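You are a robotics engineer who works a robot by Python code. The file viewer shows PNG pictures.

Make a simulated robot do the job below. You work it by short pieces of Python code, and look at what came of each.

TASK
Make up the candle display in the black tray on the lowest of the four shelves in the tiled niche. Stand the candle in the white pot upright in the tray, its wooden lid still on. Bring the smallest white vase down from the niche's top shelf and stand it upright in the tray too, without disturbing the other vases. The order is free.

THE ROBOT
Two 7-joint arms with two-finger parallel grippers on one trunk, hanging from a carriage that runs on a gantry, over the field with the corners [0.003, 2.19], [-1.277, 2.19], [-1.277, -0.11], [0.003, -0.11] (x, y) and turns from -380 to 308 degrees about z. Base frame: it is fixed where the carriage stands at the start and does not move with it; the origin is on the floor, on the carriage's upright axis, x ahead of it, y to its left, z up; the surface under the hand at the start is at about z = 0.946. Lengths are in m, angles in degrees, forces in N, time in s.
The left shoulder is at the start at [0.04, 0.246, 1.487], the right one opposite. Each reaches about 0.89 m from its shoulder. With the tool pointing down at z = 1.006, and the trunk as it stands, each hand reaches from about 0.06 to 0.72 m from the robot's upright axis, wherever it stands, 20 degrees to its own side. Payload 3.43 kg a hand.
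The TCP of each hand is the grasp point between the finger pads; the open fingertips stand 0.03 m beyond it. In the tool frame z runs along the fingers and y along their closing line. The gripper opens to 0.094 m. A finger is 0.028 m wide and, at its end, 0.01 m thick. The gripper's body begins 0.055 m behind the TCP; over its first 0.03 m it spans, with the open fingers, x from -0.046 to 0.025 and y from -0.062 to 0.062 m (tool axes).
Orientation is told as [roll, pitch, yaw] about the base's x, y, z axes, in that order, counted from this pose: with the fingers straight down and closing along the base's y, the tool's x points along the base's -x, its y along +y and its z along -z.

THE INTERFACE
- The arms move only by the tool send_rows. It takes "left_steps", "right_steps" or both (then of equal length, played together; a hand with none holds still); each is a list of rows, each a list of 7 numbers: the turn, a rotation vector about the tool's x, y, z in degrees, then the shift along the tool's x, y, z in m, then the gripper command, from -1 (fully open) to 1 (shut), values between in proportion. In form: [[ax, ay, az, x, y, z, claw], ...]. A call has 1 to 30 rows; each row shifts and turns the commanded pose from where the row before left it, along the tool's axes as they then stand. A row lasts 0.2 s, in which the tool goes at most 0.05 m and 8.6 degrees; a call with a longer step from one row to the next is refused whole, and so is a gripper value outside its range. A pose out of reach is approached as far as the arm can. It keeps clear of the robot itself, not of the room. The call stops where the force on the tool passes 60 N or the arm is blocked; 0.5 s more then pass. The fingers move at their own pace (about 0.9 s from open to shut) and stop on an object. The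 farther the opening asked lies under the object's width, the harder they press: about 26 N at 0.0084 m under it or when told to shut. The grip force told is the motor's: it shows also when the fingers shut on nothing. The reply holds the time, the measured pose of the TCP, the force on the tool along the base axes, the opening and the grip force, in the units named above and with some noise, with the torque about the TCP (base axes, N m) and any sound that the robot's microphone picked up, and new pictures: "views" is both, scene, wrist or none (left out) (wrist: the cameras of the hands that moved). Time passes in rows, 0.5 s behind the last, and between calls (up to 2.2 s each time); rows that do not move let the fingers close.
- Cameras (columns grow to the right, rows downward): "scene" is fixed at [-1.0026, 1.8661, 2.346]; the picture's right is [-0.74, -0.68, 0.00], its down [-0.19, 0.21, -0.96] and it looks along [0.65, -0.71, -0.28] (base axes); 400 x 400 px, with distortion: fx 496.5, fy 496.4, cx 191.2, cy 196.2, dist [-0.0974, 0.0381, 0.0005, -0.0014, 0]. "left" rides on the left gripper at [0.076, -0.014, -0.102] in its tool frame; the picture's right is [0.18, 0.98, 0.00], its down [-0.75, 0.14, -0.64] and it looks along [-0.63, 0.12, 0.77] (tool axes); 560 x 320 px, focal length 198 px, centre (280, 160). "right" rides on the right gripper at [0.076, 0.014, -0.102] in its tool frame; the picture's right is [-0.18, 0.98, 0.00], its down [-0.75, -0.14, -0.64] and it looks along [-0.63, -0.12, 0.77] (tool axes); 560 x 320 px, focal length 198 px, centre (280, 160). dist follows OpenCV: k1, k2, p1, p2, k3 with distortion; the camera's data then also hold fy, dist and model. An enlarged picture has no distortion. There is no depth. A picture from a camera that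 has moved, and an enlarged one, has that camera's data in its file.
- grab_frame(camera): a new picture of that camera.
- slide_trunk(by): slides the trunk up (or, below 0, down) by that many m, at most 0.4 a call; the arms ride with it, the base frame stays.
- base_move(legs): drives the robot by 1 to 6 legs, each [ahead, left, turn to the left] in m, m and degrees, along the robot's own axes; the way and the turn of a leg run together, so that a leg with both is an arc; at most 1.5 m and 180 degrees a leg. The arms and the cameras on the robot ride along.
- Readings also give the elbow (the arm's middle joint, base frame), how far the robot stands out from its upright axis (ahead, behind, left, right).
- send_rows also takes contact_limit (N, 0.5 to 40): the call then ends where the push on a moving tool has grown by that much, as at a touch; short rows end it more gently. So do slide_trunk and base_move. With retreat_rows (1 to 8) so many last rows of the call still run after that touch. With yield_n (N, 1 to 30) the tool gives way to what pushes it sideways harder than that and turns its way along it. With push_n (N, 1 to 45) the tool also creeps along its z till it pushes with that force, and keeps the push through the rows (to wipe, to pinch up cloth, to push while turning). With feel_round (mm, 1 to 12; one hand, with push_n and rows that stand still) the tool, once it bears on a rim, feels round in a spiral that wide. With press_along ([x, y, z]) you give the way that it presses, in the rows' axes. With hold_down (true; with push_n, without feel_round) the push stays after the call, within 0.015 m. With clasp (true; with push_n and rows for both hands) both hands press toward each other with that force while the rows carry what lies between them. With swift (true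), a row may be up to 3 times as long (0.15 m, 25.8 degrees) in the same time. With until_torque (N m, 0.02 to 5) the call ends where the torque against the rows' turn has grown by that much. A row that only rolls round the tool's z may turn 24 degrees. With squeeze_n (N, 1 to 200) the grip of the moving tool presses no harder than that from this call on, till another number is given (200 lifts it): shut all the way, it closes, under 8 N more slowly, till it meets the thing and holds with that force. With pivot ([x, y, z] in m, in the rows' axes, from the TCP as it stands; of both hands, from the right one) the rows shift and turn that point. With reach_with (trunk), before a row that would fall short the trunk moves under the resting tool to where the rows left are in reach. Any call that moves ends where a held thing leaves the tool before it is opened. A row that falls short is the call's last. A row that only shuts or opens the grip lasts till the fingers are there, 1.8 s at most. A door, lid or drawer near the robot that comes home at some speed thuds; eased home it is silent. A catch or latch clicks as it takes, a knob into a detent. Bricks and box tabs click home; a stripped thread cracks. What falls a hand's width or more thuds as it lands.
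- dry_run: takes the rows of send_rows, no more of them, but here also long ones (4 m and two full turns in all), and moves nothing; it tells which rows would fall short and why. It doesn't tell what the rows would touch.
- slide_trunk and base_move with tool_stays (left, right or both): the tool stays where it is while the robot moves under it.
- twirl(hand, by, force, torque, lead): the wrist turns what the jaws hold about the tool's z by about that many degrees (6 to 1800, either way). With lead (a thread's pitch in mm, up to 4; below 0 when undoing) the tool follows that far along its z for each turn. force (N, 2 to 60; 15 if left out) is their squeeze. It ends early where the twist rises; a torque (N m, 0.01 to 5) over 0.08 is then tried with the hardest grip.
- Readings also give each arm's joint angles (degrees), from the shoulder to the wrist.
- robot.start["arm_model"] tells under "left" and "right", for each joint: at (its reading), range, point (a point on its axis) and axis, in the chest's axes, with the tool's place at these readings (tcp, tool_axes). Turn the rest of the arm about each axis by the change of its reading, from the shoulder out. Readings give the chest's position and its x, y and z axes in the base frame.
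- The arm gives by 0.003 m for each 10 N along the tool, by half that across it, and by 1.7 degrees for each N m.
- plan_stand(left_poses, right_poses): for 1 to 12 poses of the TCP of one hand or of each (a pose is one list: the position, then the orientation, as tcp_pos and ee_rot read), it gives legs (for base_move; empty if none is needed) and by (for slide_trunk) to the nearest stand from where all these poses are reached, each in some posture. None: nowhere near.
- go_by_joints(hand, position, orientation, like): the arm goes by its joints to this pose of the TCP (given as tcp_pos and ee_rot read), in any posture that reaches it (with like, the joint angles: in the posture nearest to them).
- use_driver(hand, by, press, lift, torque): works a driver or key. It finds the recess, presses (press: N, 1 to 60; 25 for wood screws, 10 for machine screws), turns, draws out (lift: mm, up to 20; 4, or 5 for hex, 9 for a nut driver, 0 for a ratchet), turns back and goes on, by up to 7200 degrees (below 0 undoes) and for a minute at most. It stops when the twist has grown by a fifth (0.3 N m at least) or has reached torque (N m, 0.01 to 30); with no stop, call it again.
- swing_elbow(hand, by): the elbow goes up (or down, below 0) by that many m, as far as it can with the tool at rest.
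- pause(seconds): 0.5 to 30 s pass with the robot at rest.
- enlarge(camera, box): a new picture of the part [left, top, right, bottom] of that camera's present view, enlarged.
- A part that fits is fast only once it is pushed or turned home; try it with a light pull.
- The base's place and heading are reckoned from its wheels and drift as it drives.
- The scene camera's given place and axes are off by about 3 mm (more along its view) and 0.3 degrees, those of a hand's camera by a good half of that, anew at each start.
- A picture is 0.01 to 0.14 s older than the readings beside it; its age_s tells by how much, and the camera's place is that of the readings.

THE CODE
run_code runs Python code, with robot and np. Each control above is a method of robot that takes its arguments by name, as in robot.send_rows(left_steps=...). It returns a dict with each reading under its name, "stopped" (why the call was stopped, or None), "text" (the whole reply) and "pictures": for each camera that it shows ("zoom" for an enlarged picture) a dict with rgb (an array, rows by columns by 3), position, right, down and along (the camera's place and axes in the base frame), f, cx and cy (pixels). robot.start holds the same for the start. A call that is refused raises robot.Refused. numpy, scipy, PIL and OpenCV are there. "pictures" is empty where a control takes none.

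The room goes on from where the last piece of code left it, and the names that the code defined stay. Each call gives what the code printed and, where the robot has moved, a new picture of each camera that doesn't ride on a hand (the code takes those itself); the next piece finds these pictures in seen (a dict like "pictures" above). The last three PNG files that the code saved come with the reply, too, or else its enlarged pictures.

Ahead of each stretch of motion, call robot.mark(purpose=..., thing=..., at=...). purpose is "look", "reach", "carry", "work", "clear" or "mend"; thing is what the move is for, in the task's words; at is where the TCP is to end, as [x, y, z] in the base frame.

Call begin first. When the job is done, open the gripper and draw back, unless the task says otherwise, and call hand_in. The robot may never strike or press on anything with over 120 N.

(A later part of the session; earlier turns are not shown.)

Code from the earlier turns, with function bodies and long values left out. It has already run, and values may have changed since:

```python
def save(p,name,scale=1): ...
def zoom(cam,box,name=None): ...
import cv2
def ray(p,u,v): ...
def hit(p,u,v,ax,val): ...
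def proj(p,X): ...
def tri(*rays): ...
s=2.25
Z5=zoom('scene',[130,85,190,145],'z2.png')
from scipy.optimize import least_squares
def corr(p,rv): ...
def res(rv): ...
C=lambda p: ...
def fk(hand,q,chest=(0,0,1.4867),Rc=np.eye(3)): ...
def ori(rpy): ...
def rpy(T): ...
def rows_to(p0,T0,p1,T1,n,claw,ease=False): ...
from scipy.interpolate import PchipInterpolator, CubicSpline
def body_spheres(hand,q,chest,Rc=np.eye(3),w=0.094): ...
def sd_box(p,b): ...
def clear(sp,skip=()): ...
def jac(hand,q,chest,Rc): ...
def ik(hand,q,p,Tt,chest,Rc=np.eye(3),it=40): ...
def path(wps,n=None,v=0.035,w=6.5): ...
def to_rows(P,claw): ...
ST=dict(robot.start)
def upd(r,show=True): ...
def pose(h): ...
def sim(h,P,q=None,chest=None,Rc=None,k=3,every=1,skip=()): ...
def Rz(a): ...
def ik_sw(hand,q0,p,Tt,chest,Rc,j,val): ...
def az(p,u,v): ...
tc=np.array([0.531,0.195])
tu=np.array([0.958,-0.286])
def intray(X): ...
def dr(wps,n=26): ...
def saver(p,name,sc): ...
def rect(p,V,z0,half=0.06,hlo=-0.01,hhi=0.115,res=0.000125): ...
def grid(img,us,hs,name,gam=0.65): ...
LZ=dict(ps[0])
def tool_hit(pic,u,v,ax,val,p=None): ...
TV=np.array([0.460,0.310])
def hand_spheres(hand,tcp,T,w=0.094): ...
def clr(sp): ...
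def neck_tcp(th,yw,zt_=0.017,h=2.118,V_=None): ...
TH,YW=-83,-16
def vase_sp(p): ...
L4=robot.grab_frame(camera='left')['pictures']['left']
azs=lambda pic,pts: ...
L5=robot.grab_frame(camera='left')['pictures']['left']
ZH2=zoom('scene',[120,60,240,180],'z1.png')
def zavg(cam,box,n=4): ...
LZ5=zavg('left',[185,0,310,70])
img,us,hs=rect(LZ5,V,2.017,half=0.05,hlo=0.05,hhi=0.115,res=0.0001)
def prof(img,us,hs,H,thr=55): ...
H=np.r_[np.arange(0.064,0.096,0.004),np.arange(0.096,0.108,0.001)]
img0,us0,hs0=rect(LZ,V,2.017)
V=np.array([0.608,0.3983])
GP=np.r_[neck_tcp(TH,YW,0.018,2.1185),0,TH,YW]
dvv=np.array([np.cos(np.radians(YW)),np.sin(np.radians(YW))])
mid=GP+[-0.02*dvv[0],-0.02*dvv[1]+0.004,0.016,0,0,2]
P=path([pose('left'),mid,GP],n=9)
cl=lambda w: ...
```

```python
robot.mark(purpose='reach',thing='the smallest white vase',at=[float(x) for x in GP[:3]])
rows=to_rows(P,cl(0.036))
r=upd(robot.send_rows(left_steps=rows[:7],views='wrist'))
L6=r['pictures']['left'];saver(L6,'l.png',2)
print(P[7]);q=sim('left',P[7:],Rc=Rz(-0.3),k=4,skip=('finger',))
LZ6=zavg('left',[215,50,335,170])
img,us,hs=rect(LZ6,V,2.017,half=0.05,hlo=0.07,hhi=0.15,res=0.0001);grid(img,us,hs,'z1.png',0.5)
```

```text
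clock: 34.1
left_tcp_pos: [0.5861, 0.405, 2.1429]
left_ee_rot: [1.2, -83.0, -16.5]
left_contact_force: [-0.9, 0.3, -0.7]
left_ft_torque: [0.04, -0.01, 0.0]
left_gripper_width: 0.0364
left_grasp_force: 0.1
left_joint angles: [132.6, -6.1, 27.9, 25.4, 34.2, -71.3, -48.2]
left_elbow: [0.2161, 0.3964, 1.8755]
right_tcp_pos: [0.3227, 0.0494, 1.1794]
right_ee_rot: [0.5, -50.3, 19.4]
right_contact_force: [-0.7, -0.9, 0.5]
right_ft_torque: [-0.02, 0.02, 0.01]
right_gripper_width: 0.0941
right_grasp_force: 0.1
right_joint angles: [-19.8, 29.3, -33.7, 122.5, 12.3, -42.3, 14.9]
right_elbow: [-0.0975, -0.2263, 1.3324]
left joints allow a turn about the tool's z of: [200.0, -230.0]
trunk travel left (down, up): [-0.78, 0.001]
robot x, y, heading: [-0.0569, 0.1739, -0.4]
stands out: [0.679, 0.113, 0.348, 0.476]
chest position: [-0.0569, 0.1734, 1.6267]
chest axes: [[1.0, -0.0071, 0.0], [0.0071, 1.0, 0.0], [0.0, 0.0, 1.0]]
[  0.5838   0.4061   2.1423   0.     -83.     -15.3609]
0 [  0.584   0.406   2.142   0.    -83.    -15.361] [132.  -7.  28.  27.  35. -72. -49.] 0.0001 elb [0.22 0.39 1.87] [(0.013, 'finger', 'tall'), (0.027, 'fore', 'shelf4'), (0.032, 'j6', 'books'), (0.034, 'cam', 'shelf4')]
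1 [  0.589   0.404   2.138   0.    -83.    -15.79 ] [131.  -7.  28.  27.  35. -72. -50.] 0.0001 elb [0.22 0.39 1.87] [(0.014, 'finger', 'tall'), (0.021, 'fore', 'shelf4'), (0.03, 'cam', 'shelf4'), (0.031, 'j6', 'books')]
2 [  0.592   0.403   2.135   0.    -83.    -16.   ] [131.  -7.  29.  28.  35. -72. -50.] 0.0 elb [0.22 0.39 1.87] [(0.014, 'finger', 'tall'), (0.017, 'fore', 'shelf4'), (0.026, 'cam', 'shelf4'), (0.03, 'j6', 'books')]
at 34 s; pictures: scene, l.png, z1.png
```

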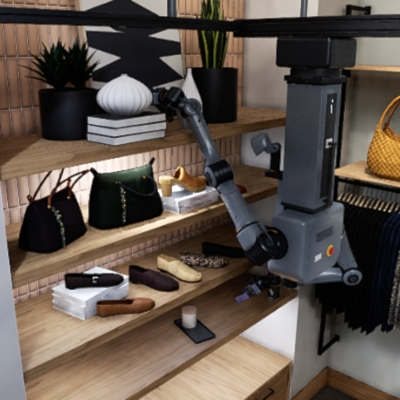

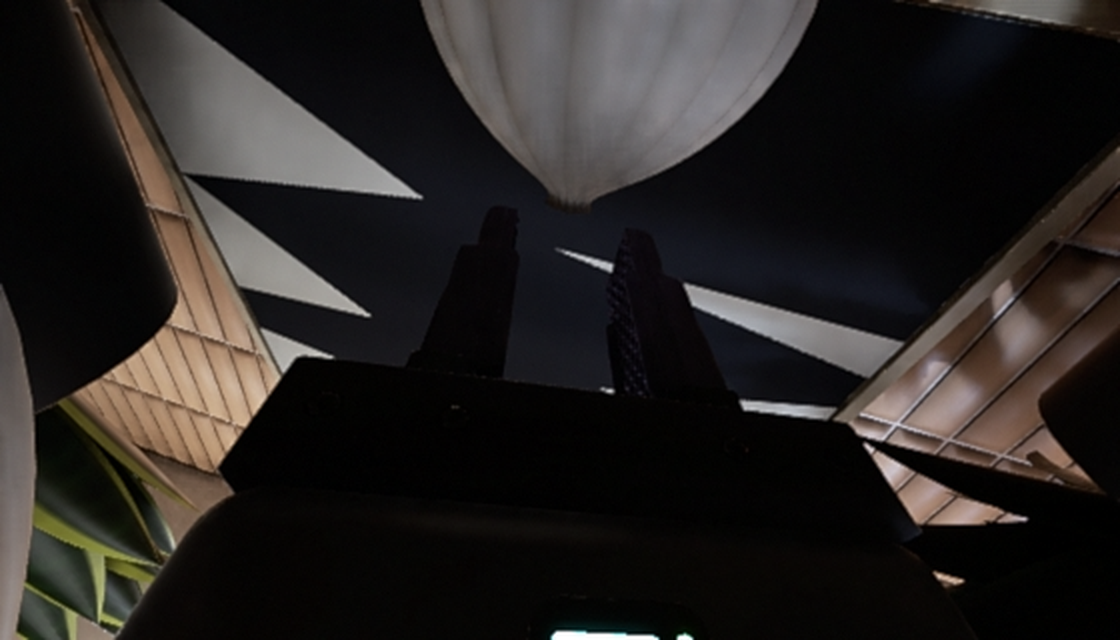

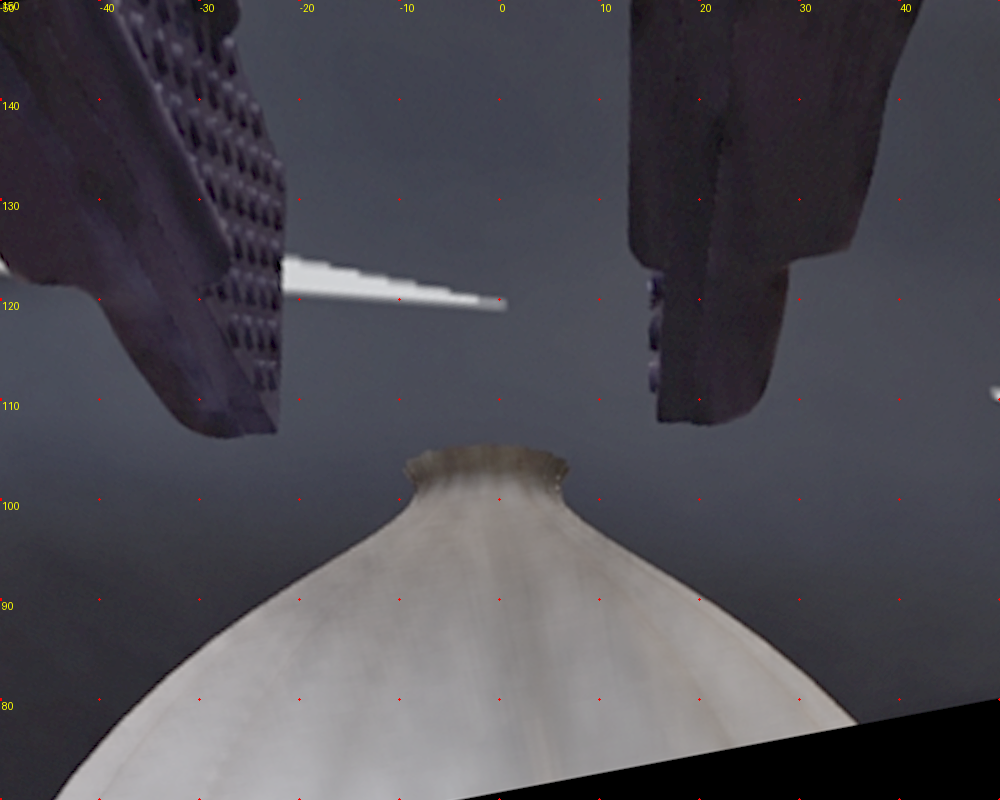

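```python
p=pose('left');T=ori(p[3:]);fw=np.r_[T[:2,2]/np.linalg.norm(T[:2,2]),0];lf=np.array([-fw[1],fw[0],0])
p1=p.copy();p1[:3]+=0.0055*fw-0.0026*lf+[0,0,-0.0108]
r=upd(robot.send_rows(left_steps=to_rows(path([p,p1],n=3),cl(0.026)),views='wrist'));print(p1)
LZ7=zavg('left',[215,50,335,170])
img,us,hs=rect(LZ7,V,2.017,half=0.05,hlo=0.07,hhi=0.15,res=0.0001);grid(img,us,hs,'z1.png',0.5)
print(clear(body_spheres('left',ST['left_joint angles'],ST['chest position'],Rz(-0.3),w=0.026))[:4])
```

```text
clock: 35.3
left_tcp_pos: [0.5889, 0.401, 2.1317]
left_ee_rot: [0.9, -83.0, -16.2]
left_contact_force: [0.3, 0.2, -0.5]
left_ft_torque: [0.0, -0.01, 0.01]
left_gripper_width: 0.026
left_grasp_force: 0.0
left_joint angles: [129.6, -7.9, 27.4, 30.6, 37.2, -72.6, -51.2]
left_elbow: [0.2264, 0.387, 1.8622]
right_tcp_pos: [0.3227, 0.0494, 1.1794]
right_ee_rot: [0.5, -50.3, 19.4]
right_contact_force: [0.3, 0.4, -0.4]
right_ft_torque: [0.02, -0.05, -0.01]
right_gripper_width: 0.0941
right_grasp_force: 0.1
right_joint angles: [-19.8, 29.3, -33.7, 122.5, 12.3, -42.3, 14.9]
right_elbow: [-0.0975, -0.2263, 1.3324]
left joints allow a turn about the tool's z of: [210.0, -240.0]
trunk travel left (down, up): [-0.78, 0.001]
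robot x, y, heading: [-0.0569, 0.1739, -0.4]
stands out: [0.682, 0.113, 0.343, 0.476]
chest position: [-0.0569, 0.1734, 1.6267]
chest axes: [[1.0, -0.0071, 0.0], [0.0071, 1.0, 0.0], [0.0, 0.0, 1.0]]
[  0.5907   0.401    2.1321   1.2    -83.     -16.5   ]
[(0.017, 'fore', 'shelf4'), (0.018, 'j5', 'tall'), (0.024, 'cam', 'shelf4'), (0.033, 'j6', 'books')]
at 35 s; pictures: scene, z1.png
```

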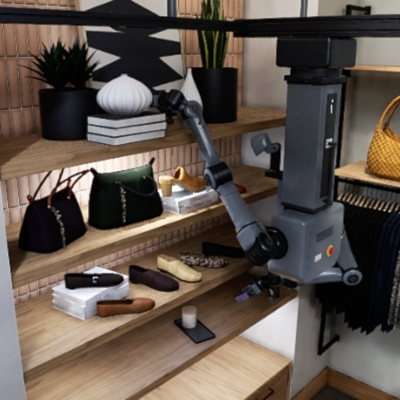

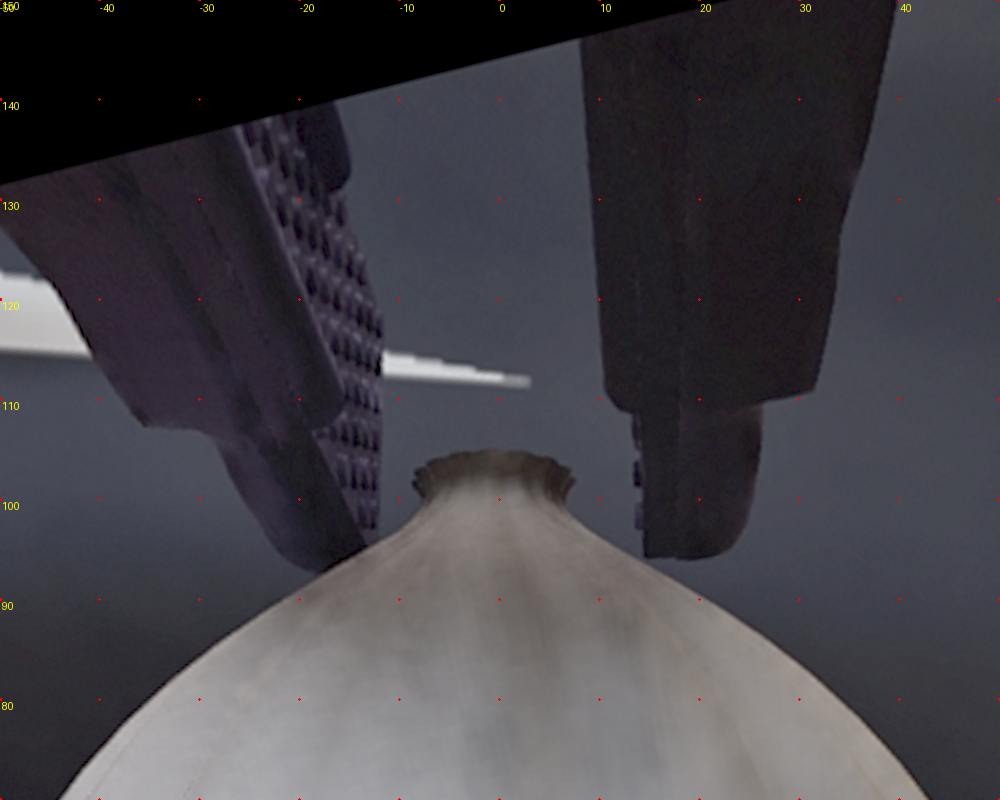

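```python
from scipy.interpolate import UnivariateSpline
from scipy.ndimage import gaussian_filter
def edges(pic,V_,H,half=0.07):
    img,us,hs=rect(pic,V_,2.017,half=half,hlo=0.0,hhi=0.12,res=0.0001);g=gaussian_filter(img.astype(float).mean(2),1.5)
    valid=cv2.erode((img.sum(2)>0).astype('uint8'),np.ones((25,25)))>0
    o=pic['position'];a=(V_-o[:2])/np.linalg.norm(V_-o[:2]);n=np.array([a[1],-a[0]]);out=[]
    for h in H:
        i=np.abs(hs-h).argmin();row=g[i];c=len(us)//2
        if row[c]<35: continue
        for sg in(-1,1):
            j=c
            while 20<j<len(us)-20 and row[j]>36:j+=sg
            w_=np.arange(j-15,j+16);gr=-sg*np.gradient(row)[w_];gr=np.clip(gr-0.4*gr.max(),0,None);jj=(w_*gr).sum()/gr.sum()
            if valid[i,j]: out.append((h,us[0]+jj*0.0001))
    out=np.array(out);X=np.c_[V_[0]+out[:,1]*n[0],V_[1]+out[:,1]*n[1],2.017+out[:,0]];d=X-o
    return o,d/np.linalg.norm(d,axis=1)[:,None],out
LZ8=zavg('left',[185,0,430,140])
E0=edges(LZ,V,np.arange(0.034,0.1,0.0015));E8=edges(LZ8,V,np.arange(0.04,0.092,0.0015));E5=edges(LZ5,V,np.arange(0.08,0.1,0.001))
hk=np.array([0.028,0.04,0.052,0.064,0.075,0.085,0.093,0.102])
def sil(E,c,sp):
    o,d,_=E;t0=np.linalg.norm(c[:2]-o[:2]);t=t0+np.linspace(-0.04,0.03,141)
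    X=o+d[:,None,:]*t[None,:,None];h=X[...,2]-2.017-c[2];hh=np.clip(h,0.028,0.102)
    f=(np.linalg.norm(X[...,:2]-c[:2],axis=-1)-sp(hh))/np.sqrt(1+sp(hh,1)**2)
    return f.min(1)
def rs(x):
    sp=CubicSpline(hk,x[:8]);return np.r_[sil(E0,np.array([x[8],x[11],0]),sp)*0.5,sil(E8,x[8:11],sp)]*1000
so=least_squares(rs,np.r_[0.045,0.048,0.048,0.045,0.038,0.029,0.019,0.007,V,0,V[1]],loss='soft_l1',f_scale=0.1,x_scale=0.001)
print(so.x,np.sqrt(np.mean(so.fun**2)),len(E0[1]),len(E8[1]))
Vn=so.x[8:10];p=pose('left');T=ori(p[3:])
img,us,hs=rect(LZ7,Vn,2.017,half=0.04,hlo=0.08,hhi=0.13,res=0.00008);grid(img,us,hs,'z1.png',0.5)
for h in(0.099,0.103): print(T.T@(np.r_[Vn,2.017+h]-p[:3]))
```

```text
[ 0.0449  0.0483  0.0485  0.045   0.0383  0.029   0.0188  0.0058  0.6059
  0.3991 -0.0044  0.3991] 0.03243214021641489 53 24
[0.0135 0.0026 0.0187]
[0.0096 0.0026 0.0182]
at 35 s; pictures: z1.png
```

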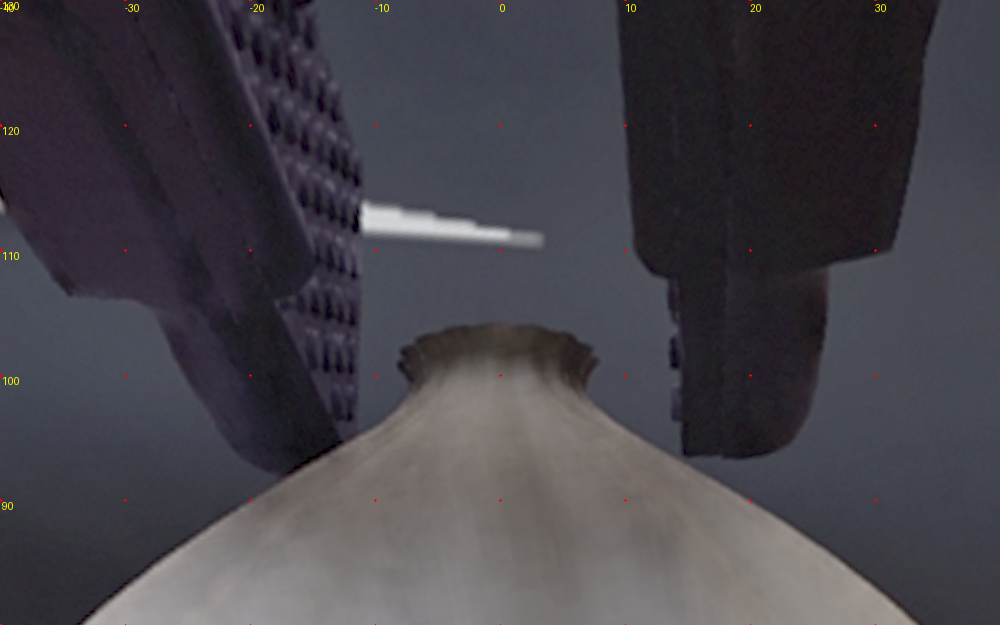

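```python
r=upd(robot.send_rows(left_steps=[[0,0,0,0,0,0,1]]*3,views='wrist'))
LZ9=zavg('left',[215,50,335,170]);L9=r['pictures']['left']
img,us,hs=rect(LZ9,Vn,2.017,half=0.04,hlo=0.08,hhi=0.13,res=0.00008);grid(img,us,hs,'z1.png',0.5)
```

```text
clock: 36.4
left_tcp_pos: [0.5892, 0.4015, 2.1343]
left_ee_rot: [1.3, -83.1, -16.5]
left_contact_force: [1.1, 0.0, 2.6]
left_mean force: [0.41, 0.08, 1.52]
left_ft_torque: [-0.01, -0.05, 0.01]
left_gripper_width: 0.0196
left_grasp_force: 26.1
left_joint angles: [129.8, -7.8, 27.5, 30.3, 36.9, -72.4, -50.9]
left_elbow: [0.2245, 0.3824, 1.8652]
right_tcp_pos: [0.3229, 0.0494, 1.1794]
right_ee_rot: [0.5, -50.3, 19.4]
right_contact_force: [-1.3, -0.2, -0.2]
right_mean force: [0.01, 0.1, 0.03]
right_ft_torque: [0.0, 0.02, -0.01]
right_gripper_width: 0.0941
right_grasp_force: 0.0
right_joint angles: [-19.8, 29.3, -33.7, 122.5, 12.3, -42.3, 14.9]
right_elbow: [-0.0975, -0.2263, 1.3324]
left joints allow a turn about the tool's z of: [210.0, -240.0]
trunk travel left (down, up): [-0.78, 0.001]
robot x, y, heading: [-0.0569, 0.1739, -0.4]
stands out: [0.681, 0.113, 0.343, 0.476]
chest position: [-0.0558, 0.1733, 1.6272]
chest axes: [[1.0, -0.0071, 0.0002], [0.0071, 1.0, 0.0001], [-0.0002, -0.0001, 1.0]]
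at 36 s; pictures: scene, z1.png
```

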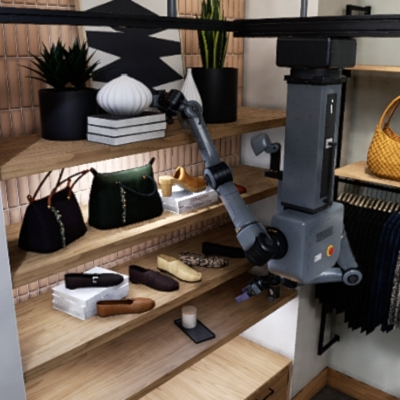

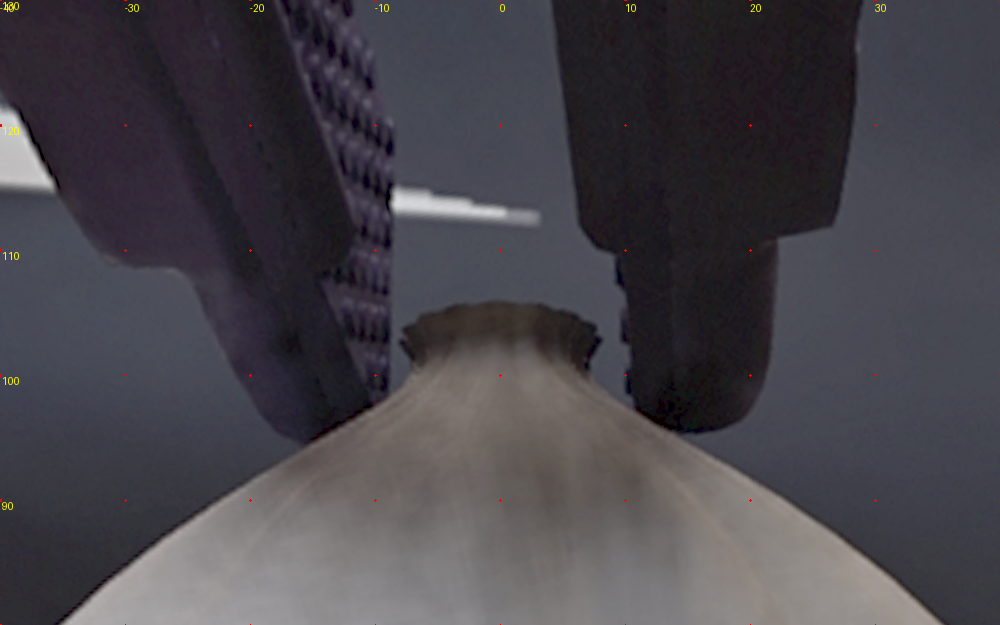

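```python
vpos=tc-0.056*tu
robot.mark(purpose='carry',thing='the smallest white vase',at=[float(vpos[0])-0.018,float(vpos[1]),1.066])
p=pose('left');p1=p.copy();p1[:3]+=[-0.001,0.0005,0.006]
def brief(r,h='left'): print({k:r.get(h+'_'+k) for k in('tcp_pos','ee_rot','contact_force','mean force','gripper_width','grasp_force','joint angles')},r['clock'],r['stopped'],[l for l in r['text'].split('\n') if 'sound' in l or 'heard' in l or 'thud' in l])
r=upd(robot.send_rows(left_steps=to_rows(path([p,p1],n=4),1)+[[0,0,0,0,0,0,1]]*3,views='wrist'))
LZ10=zavg('left',[215,50,335,170]);L10=r['pictures']['left']
img,us,hs=rect(LZ10,Vn,2.017,half=0.04,hlo=0.08,hhi=0.13,res=0.00008);grid(img,us,hs,'z1.png',0.5)
ZV2=zavg('scene',[135,92,175,132]);img,us,hs=rect(C(ZV2),V,2.017,hhi=0.13,hlo=0.05);grid(img,us,hs,'z2.png')
```

```text
clock: 37.8
left_tcp_pos: [0.5884, 0.4007, 2.1382]
left_ee_rot: [0.9, -83.3, -16.1]
left_contact_force: [0.3, 0.4, 2.1]
left_mean force: [0.03, 0.04, 2.72]
left_ft_torque: [-0.03, -0.13, 0.0]
left_gripper_width: 0.0002
left_grasp_force: 19.5
left_joint angles: [131.2, -7.0, 27.8, 27.7, 35.3, -71.5, -49.3]
left_elbow: [0.2212, 0.3897, 1.8726]
right_tcp_pos: [0.3229, 0.0495, 1.1794]
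right_ee_rot: [0.5, -50.3, 19.4]
right_contact_force: [0.8, 0.0, 0.5]
right_mean force: [-0.1, -0.47, 0.29]
right_ft_torque: [-0.02, -0.02, 0.0]
right_gripper_width: 0.0941
right_grasp_force: 0.0
right_joint angles: [-19.8, 29.3, -33.7, 122.5, 12.3, -42.3, 14.9]
right_elbow: [-0.0975, -0.2263, 1.3324]
left joints allow a turn about the tool's z of: [200.0, -230.0]
trunk travel left (down, up): [-0.78, 0.001]
robot x, y, heading: [-0.0569, 0.1739, -0.4]
stands out: [0.677, 0.113, 0.344, 0.476]
chest position: [-0.0558, 0.1733, 1.6271]
chest axes: [[1.0, -0.007, 0.0002], [0.007, 1.0, 0.0001], [-0.0002, -0.0001, 1.0]]
stopped in row 6 (left hand): the held thing left the tool; the commanded pose is now the measured one
at 38 s; pictures: scene, z1.png, z2.png
```

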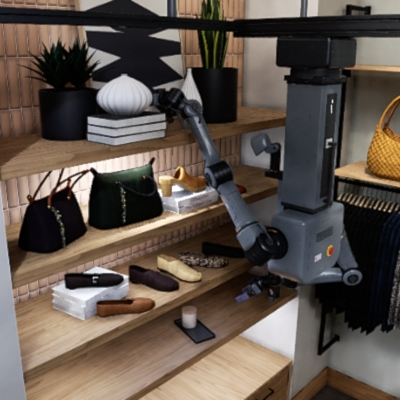

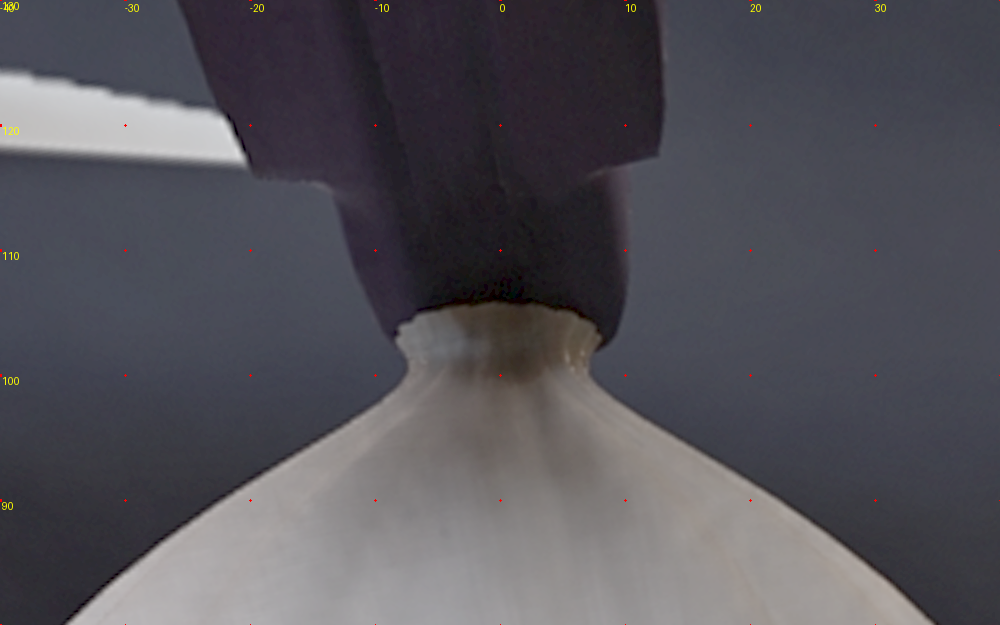

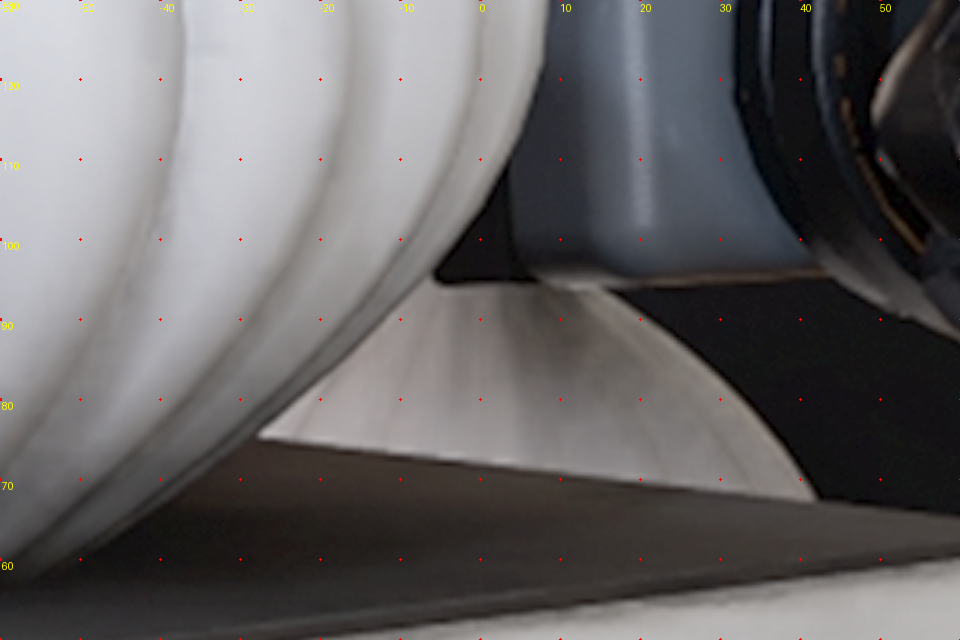

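```python
cz=C(ZH2);print('cam px',proj(cz,L5['position'])*s,'m/px',((L5['position']-cz['position'])@cz['along'])/cz['f']/s)
Vn=np.array([0.607,0.3985])
def belly(th,yw,z=2.074): return np.r_[np.r_[Vn,z]-ori([0,th,yw])@[0.014,0,0.0285],0,th,yw]
chs=np.array([-0.056,0.1733,1.6255])
for th in(-62,-66,-69,-72):
    for yw in(-14,-17,-20):
        g_=belly(th,yw);q=ST['left_joint angles']
        for p in path([pose('left'),g_],n=8): q,e=ik('left',q,p[:3],ori(p[3:]),chs,Rz(-0.3))
        print(g_.round(3),q.round(0),round(e,4),clear(body_spheres('left',q,chs,Rz(-0.3)))[:4])
print(fk('left',ST['left_joint angles'],chs,Rz(-0.3))[2],pose('left'))
```

```text
cam px [389.8619 392.6343] m/px 0.0005459457719292309
[  0.589   0.403   2.1     0.    -62.    -14.   ] [135.   1.  13.  13.   0. -87. -11.] 0.0121 [(0.006, 'finger', 'tall'), (0.018, 'fore', 'shelf4'), (0.028, 'cam', 'shelf4'), (0.042, 'j5', 'shelf4')]
[  0.589   0.404   2.1     0.    -62.    -17.   ] [135.   1.  16.  14.   0. -88. -13.] 0.0137 [(0.009, 'finger', 'tall'), (0.015, 'fore', 'shelf4'), (0.026, 'cam', 'shelf4'), (0.036, 'j6', 'big')]
[  0.59    0.405   2.1     0.    -62.    -20.   ] [135.   1.  18.  14.   0. -88. -16.] 0.0159 [(0.012, 'finger', 'tall'), (0.014, 'fore', 'shelf4'), (0.024, 'cam', 'shelf4'), (0.027, 'j6', 'big')]
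[  0.587   0.403   2.098   0.    -66.    -14.   ] [137.  -0.  15.  10.  13. -82. -23.] 0.0001 [(0.01, 'finger', 'tall'), (0.025, 'fore', 'shelf4'), (0.027, 'cam', 'shelf4'), (0.045, 'j5', 'shelf4')]
[  0.588   0.404   2.098   0.    -66.    -17.   ] [137.   2.  17.  10.   0. -83. -14.] 0.0003 [(0.013, 'finger', 'tall'), (0.018, 'fore', 'shelf4'), (0.027, 'cam', 'shelf4'), (0.033, 'j6', 'big')]
[  0.588   0.405   2.098   0.    -66.    -20.   ] [135.   2.  20.  13.   0. -85. -16.] 0.0027 [(0.013, 'fore', 'shelf4'), (0.016, 'finger', 'tall'), (0.024, 'j6', 'big'), (0.025, 'cam', 'shelf4')]
[  0.586   0.404   2.097   0.    -69.    -14.   ] [136.  -3.  19.  15.  35. -80. -43.] 0.0 [(0.009, 'finger', 'tall'), (0.019, 'cam', 'shelf4'), (0.025, 'fore', 'shelf4'), (0.039, 'j6', 'books')]
[  0.586   0.405   2.097   0.    -69.    -17.   ] [136.  -2.  21.  14.  32. -80. -43.] 0.0 [(0.013, 'finger', 'tall'), (0.019, 'cam', 'shelf4'), (0.025, 'fore', 'shelf4'), (0.031, 'j6', 'books')]
[  0.587   0.406   2.097   0.    -69.    -20.   ] [136.  -1.  24.  13.  27. -81. -42.] 0.0 [(0.017, 'finger', 'tall'), (0.019, 'cam', 'shelf4'), (0.023, 'j6', 'books'), (0.024, 'fore', 'shelf4')]
[  0.585   0.404   2.096   0.    -72.    -14.   ] [131.  -6.  19.  24.  43. -81. -51.] 0.0001 [(0.008, 'finger', 'tall'), (0.011, 'cam', 'shelf4'), (0.016, 'fore', 'shelf4'), (0.035, 'j6', 'books')]
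[  0.585   0.405   2.096   0.    -72.    -17.   ] [131.  -5.  21.  24.  40. -82. -52.] 0.0 [(0.011, 'cam', 'shelf4'), (0.012, 'finger', 'tall'), (0.015, 'fore', 'shelf4'), (0.026, 'j6', 'books')]
[  0.586   0.406   2.096   0.    -72.    -20.   ] [132.  -4.  24.  23.  38. -83. -52.] 0.0 [(0.011, 'cam', 'shelf4'), (0.015, 'fore', 'shelf4'), (0.016, 'finger', 'tall'), (0.016, 'j6', 'books')]
[0.5893 0.4033 2.1379] [  0.5884   0.4007   2.1382   0.9    -83.3    -16.1   ]
at 38 s; pictures: none, as the robot has not moved
```

```python
o,d=ray(L6,35/2,480/2);t=((np.r_[TV,0]-o)[:2]@d[:2])/(d[:2]@d[:2]);X=o+t*d;print('tall tangent',X,np.linalg.norm(X[:2]-TV))
GB=belly(-70,-18);PB=GB+[-0.002,0.0006,0.010,0,0,0]
p=pose('left');pa=p+[-0.001,0,0.002,0,0,0]
P=path([pa,PB],n=7)
q=sim('left',P,chest=chs,Rc=Rz(-0.3),k=4)
rows=to_rows(np.array([p,pa]),1)+[[0,0,0,0,0,0,-1]]+to_rows(P,-1)
print(robot.dry_run(left_steps=rows+to_rows(np.array([PB,GB]),-1))['text'])
```

```text
tall tangent [0.5002 0.3204 2.17  ] 0.04153182615744928
0 [  0.587   0.401   2.14    0.9   -83.3   -16.1  ] [132.  -7.  28.  27.  35. -71. -49.] 0.0 elb [0.22 0.39 1.87] [(0.01, 'finger', 'tall'), (0.023, 'fore', 'shelf4'), (0.031, 'cam', 'shelf4'), (0.036, 'j6', 'books')]
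1 [  0.587   0.401   2.137   0.813 -82.021 -16.283] [132.  -7.  27.  26.  35. -72. -49.] 0.0002 elb [0.22 0.39 1.87] [(0.01, 'finger', 'tall'), (0.024, 'fore', 'shelf4'), (0.031, 'cam', 'shelf4'), (0.035, 'j6', 'books')]
2 [  0.587   0.402   2.132   0.687 -80.148 -16.55 ] [133.  -6.  27.  24.  35. -74. -48.] 0.0 elb [0.21 0.4  1.88] [(0.01, 'finger', 'tall'), (0.025, 'fore', 'shelf4'), (0.03, 'cam', 'shelf4'), (0.034, 'j6', 'books')]
3 [  0.586   0.403   2.127   0.532 -77.865 -16.876] [134.  -5.  26.  21.  34. -75. -47.] 0.0 elb [0.21 0.4  1.88] [(0.011, 'finger', 'tall'), (0.027, 'fore', 'shelf4'), (0.029, 'cam', 'shelf4'), (0.033, 'j6', 'books')]
4 [  0.585   0.404   2.121   0.368 -75.435 -17.224] [135.  -4.  25.  18.  33. -76. -46.] 0.0 elb [0.2  0.41 1.89] [(0.011, 'finger', 'tall'), (0.028, 'cam', 'shelf4'), (0.029, 'fore', 'shelf4'), (0.033, 'j6', 'books')]
5 [  0.585   0.405   2.115   0.213 -73.152 -17.55 ] [136.  -3.  24.  15.  31. -77. -43.] 0.0001 elb [0.2  0.41 1.89] [(0.012, 'finger', 'tall'), (0.028, 'cam', 'shelf4'), (0.03, 'fore', 'shelf4'), (0.032, 'j6', 'books')]
6 [  0.584   0.405   2.11    0.087 -71.279 -17.817] [137.  -2.  23.  13.  28. -78. -41.] 0.0001 elb [0.19 0.42 1.89] [(0.013, 'finger', 'tall'), (0.027, 'cam', 'shelf4'), (0.031, 'fore', 'shelf4'), (0.032, 'j6', 'books')]
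7 [  0.584   0.406   2.107   0.    -70.    -18.   ] [138.  -1.  22.  11.  26. -79. -38.] 0.0001 elb [0.19 0.42 1.9 ] [(0.013, 'finger', 'tall'), (0.027, 'cam', 'shelf4'), (0.03, 'fore', 'shelf4'), (0.032, 'j6', 'books')]
every row is in reach
at 38 s; pictures: scene
```

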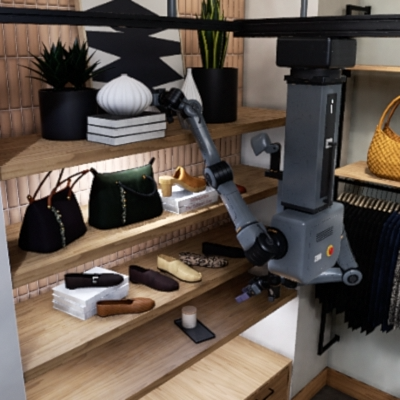

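```python
GB=belly(-71,-18);PB=GB+[-0.005,0.0016,0.009,0,0,0]
p=pose('left');pa=p+[-0.001,0.003,0.002,0,0,-2]
P=path([pa,PB],n=7)
robot.mark(purpose='mend',thing='the smallest white vase',at=[float(x) for x in GB[:3]])
r=upd(robot.send_rows(left_steps=to_rows(np.array([p,pa]),1)+[[0,0,0,0,0,0,-1]]),False);brief(r)
if r['left_gripper_width']>0.09 and not r['stopped']:
    r=upd(robot.send_rows(left_steps=to_rows(P,-1),contact_limit=3,views='wrist'));print(PB)
    L11=r['pictures']['left'];saver(L11,'l.png',2)
    LZ11=zavg('left',[170,30,420,220])
    img,us,hs=rect(LZ11,Vn,2.017,half=0.07,hlo=-0.01,hhi=0.12,res=0.000125);grid(img,us,hs,'z1.png',0.5)
    ZH3=zoom('scene',[140,75,230,165],'z2.png')
    print(clear(body_spheres('left',ST['left_joint angles'],chs,Rz(-0.3)))[:4])
```

```text
{'tcp_pos': [0.5859, 0.4048, 2.141], 'ee_rot': [1.4, -83.2, -18.7], 'contact_force': [0.3, 0.2, 0.3], 'mean force': None, 'gripper_width': 0.0938, 'grasp_force': 0.0, 'joint angles': [132.0, -6.1, 29.7, 26.6, 33.1, -72.2, -49.0]} 39.4 None []
clock: 41.3
left_tcp_pos: [0.5802, 0.4088, 2.1072]
left_ee_rot: [0.8, -71.0, -18.6]
left_contact_force: [-0.2, -0.2, 0.3]
left_ft_torque: [0.0, -0.02, 0.01]
left_gripper_width: 0.0938
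left_grasp_force: 0.1
left_joint angles: [135.1, -2.8, 22.4, 17.6, 33.9, -81.2, -46.7]
left_elbow: [0.2046, 0.4158, 1.8846]
right_tcp_pos: [0.3227, 0.0493, 1.1794]
right_ee_rot: [0.5, -50.3, 19.4]
right_contact_force: [0.7, 0.8, -0.3]
right_ft_torque: [-0.01, 0.01, -0.02]
right_gripper_width: 0.0941
right_grasp_force: 0.0
right_joint angles: [-19.8, 29.3, -33.7, 122.5, 12.3, -42.3, 14.9]
right_elbow: [-0.0975, -0.2263, 1.3324]
left joints allow a turn about the tool's z of: [190.0, -220.0]
trunk travel left (down, up): [-0.78, 0.001]
robot x, y, heading: [-0.0569, 0.1739, -0.4]
stands out: [0.684, 0.113, 0.357, 0.476]
chest position: [-0.0559, 0.1732, 1.6271]
chest axes: [[1.0, -0.0071, 0.0], [0.0071, 1.0, 0.0], [0.0, 0.0, 1.0]]
[  0.5807   0.407    2.1055   0.     -71.     -18.    ]
(400, 400, 3) {'position': array([-1.0026,  1.8661,  2.346 ]), 'right': array([-0.7358, -0.6772,  0.    ]), 'down': array([-0.1888,  0.2051, -0.9604]), 'along': array([ 0.6503, -0.7067, -0.2787]), 'f': 2185.4, 'cx': 227.2, 'cy': 537.3, 'age_s': 0.088}
[(0.015, 'finger', 'tall'), (0.023, 'cam', 'shelf4'), (0.026, 'j6', 'books'), (0.028, 'fore', 'shelf4')]
at 41 s; pictures: scene, l.png, z1.png, z2.png
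```

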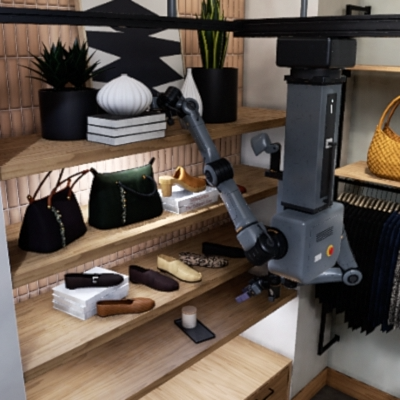

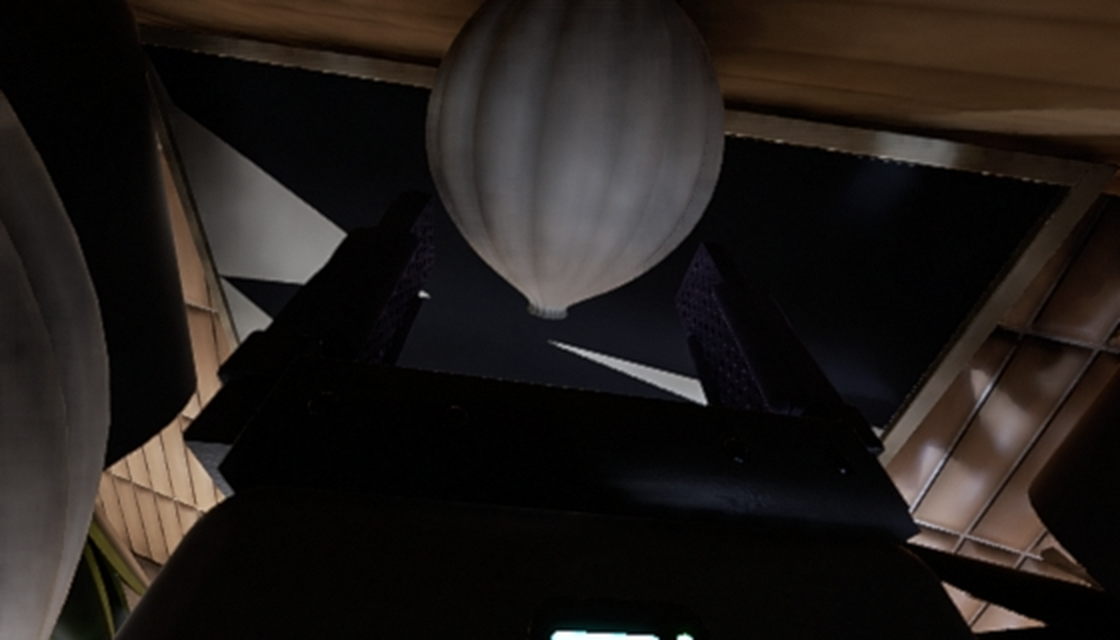

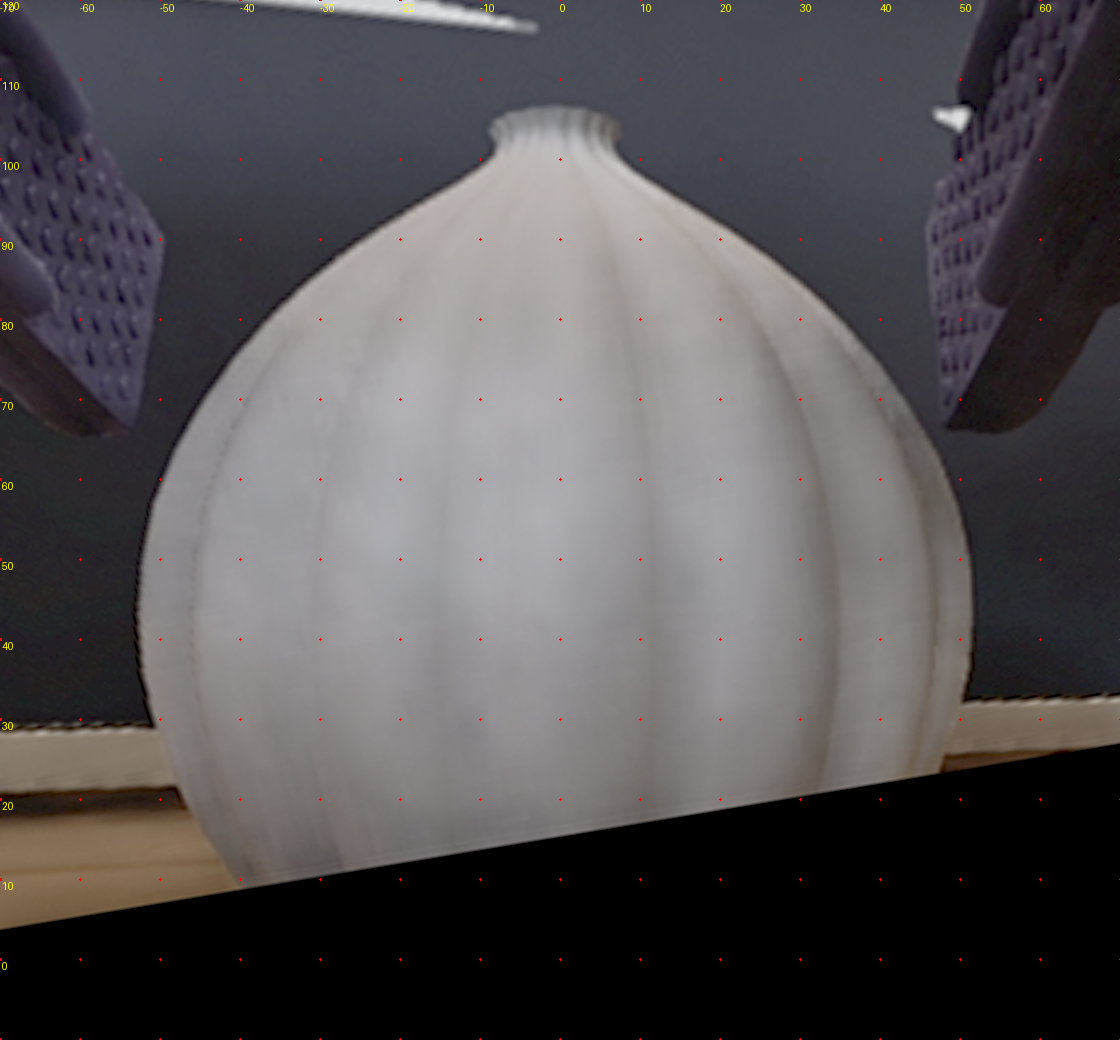

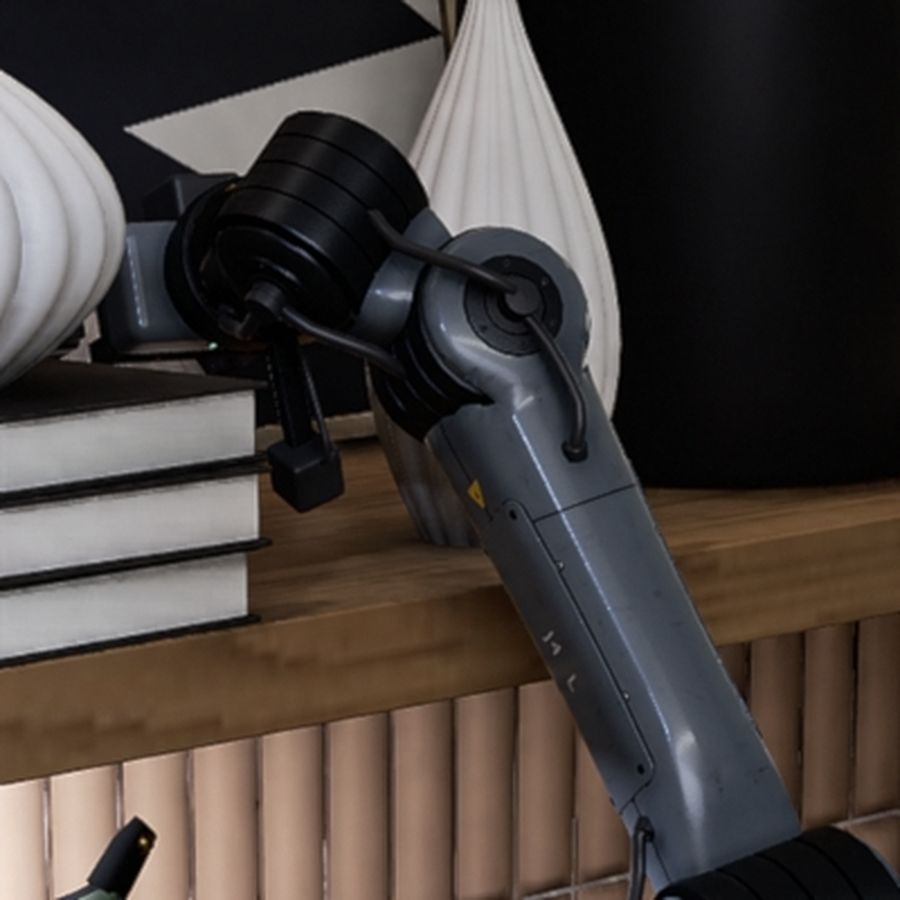

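```python
p=pose('left');T=ori(p[3:]);fw=np.r_[T[:2,2]/np.linalg.norm(T[:2,2]),0];lf=np.array([-fw[1],fw[0],0])
sh=lambda f,l,z:p+np.r_[f*fw+l*lf+[0,0,z],0,0,0]
P=np.array([p,sh(0.003,-0.0022,-0.0015),sh(0.005,-0.003,-0.0035)]+[sh(0.005,-0.003,-0.0035-0.0013*i) for i in range(1,9)])
r=upd(robot.send_rows(left_steps=to_rows(P,-1),contact_limit=4,views='wrist'))
LZ12=zavg('left',[170,30,420,220])
img,us,hs=rect(LZ12,Vn,2.017,half=0.07,hlo=0.02,hhi=0.12,res=0.000125);grid(img,us,hs,'z1.png',0.5)
print(clear(body_spheres('left',ST['left_joint angles'],chs,Rz(-0.3)))[:4])
```

```text
clock: 43.6
left_tcp_pos: [0.5853, 0.4038, 2.0913]
left_ee_rot: [0.6, -71.0, -18.6]
left_contact_force: [0.6, -0.5, -0.1]
left_ft_torque: [0.0, -0.02, -0.04]
left_gripper_width: 0.0938
left_grasp_force: 0.1
left_joint angles: [131.5, -4.8, 21.5, 23.7, 41.0, -83.1, -53.0]
left_elbow: [0.2186, 0.4011, 1.8746]
right_tcp_pos: [0.3227, 0.0493, 1.1794]
right_ee_rot: [0.5, -50.3, 19.4]
right_contact_force: [-0.3, -0.8, 0.1]
right_ft_torque: [0.0, 0.01, -0.02]
right_gripper_width: 0.0941
right_grasp_force: 0.0
right_joint angles: [-19.8, 29.3, -33.7, 122.5, 12.3, -42.3, 14.9]
right_elbow: [-0.0975, -0.2263, 1.3324]
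left joints allow a turn about the tool's z of: [200.0, -230.0]
trunk travel left (down, up): [-0.78, 0.001]
robot x, y, heading: [-0.0569, 0.1739, -0.4]
stands out: [0.688, 0.113, 0.352, 0.476]
chest position: [-0.0559, 0.1732, 1.6271]
chest axes: [[1.0, -0.0071, 0.0], [0.0071, 1.0, 0.0], [0.0, 0.0, 1.0]]
[(0.009, 'cam', 'shelf4'), (0.012, 'finger', 'tall'), (0.015, 'fore', 'shelf4'), (0.023, 'j6', 'books')]
at 44 s; pictures: scene, z1.png
```

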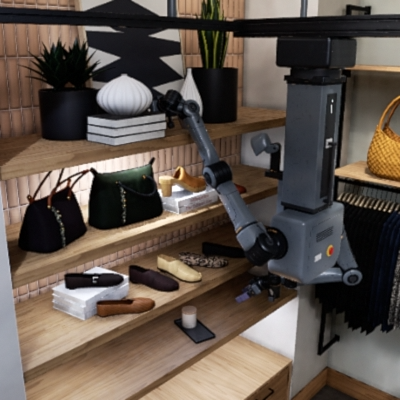

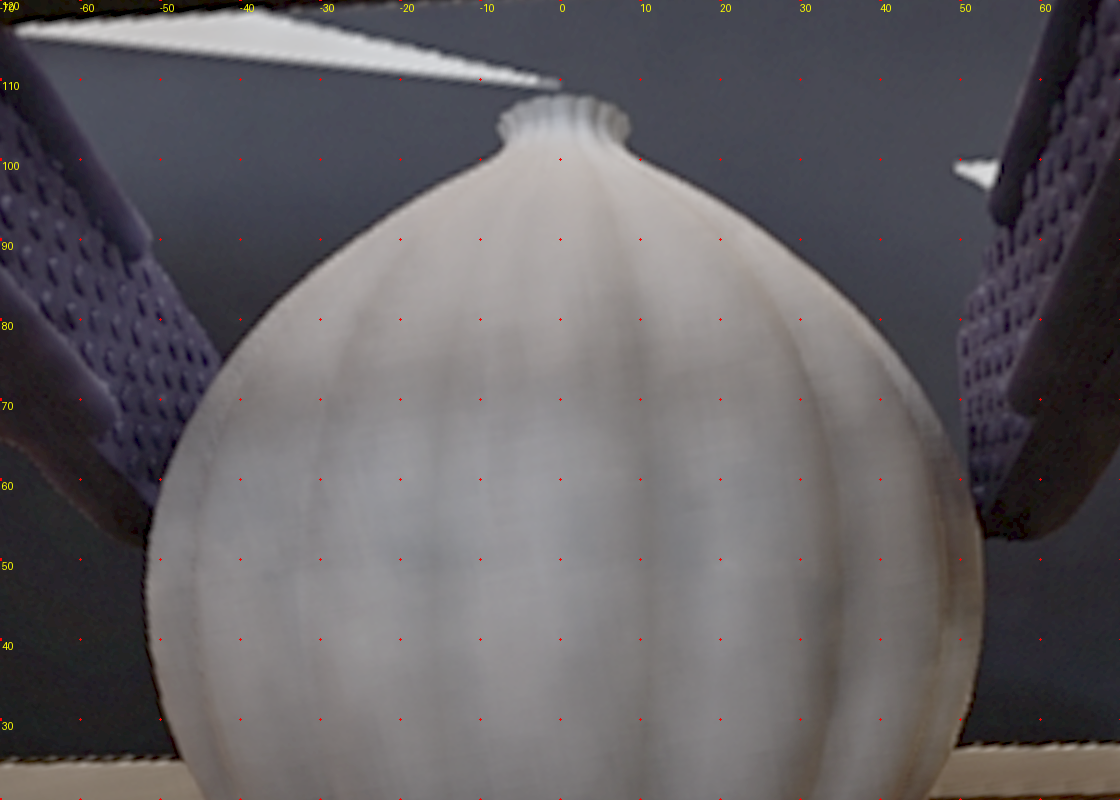

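```python
p=pose('left')
P=np.array([p,sh(0.002,0,0),sh(0.004,0,0)])
r=upd(robot.send_rows(left_steps=to_rows(P,-1),contact_limit=3),False);brief(r)
r=upd(robot.send_rows(left_steps=[[0,0,0,0,0,0,1]]*3,views='wrist'))
LZ13=zavg('left',[170,30,420,220]);L13=r['pictures']['left']
img,us,hs=rect(LZ13,Vn,2.017,half=0.07,hlo=-0.01,hhi=0.12,res=0.000125);grid(img,us,hs,'z1.png',0.5)
```

```text
{'tcp_pos': [0.5882, 0.4029, 2.0929], 'ee_rot': [0.8, -71.1, -18.7], 'contact_force': [0.2, -0.1, 0.1], 'mean force': None, 'gripper_width': 0.0938, 'grasp_force': 0.1, 'joint angles': [131.8, -4.7, 21.9, 22.5, 39.5, -82.1, -51.7]} 44.3 None []
clock: 45.4
left_tcp_pos: [0.588, 0.4024, 2.0932]
left_ee_rot: [-0.6, -70.8, -17.4]
left_contact_force: [-0.2, 0.0, 0.2]
left_mean force: [-0.15, -0.15, 0.11]
left_ft_torque: [-0.04, 0.02, 0.02]
left_gripper_width: 0.0907
left_grasp_force: 25.2
left_joint angles: [132.3, -4.4, 22.2, 21.4, 38.6, -81.9, -50.5]
left_elbow: [0.2174, 0.404, 1.8765]
right_tcp_pos: [0.3226, 0.0493, 1.1794]
right_ee_rot: [0.5, -50.3, 19.4]
right_contact_force: [-1.1, 0.4, -0.1]
right_mean force: [-0.09, 0.13, -0.02]
right_ft_torque: [0.01, 0.0, 0.0]
right_gripper_width: 0.0941
right_grasp_force: 0.0
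right_joint angles: [-19.8, 29.3, -33.7, 122.5, 12.3, -42.3, 14.9]
right_elbow: [-0.0975, -0.2263, 1.3324]
left joints allow a turn about the tool's z of: [190.0, -220.0]
trunk travel left (down, up): [-0.78, 0.001]
robot x, y, heading: [-0.0569, 0.1739, -0.4]
stands out: [0.691, 0.113, 0.351, 0.476]
chest position: [-0.0559, 0.1732, 1.6271]
chest axes: [[1.0, -0.0071, 0.0], [0.0071, 1.0, 0.0], [0.0, 0.0, 1.0]]
at 45 s; pictures: scene, z1.png
```

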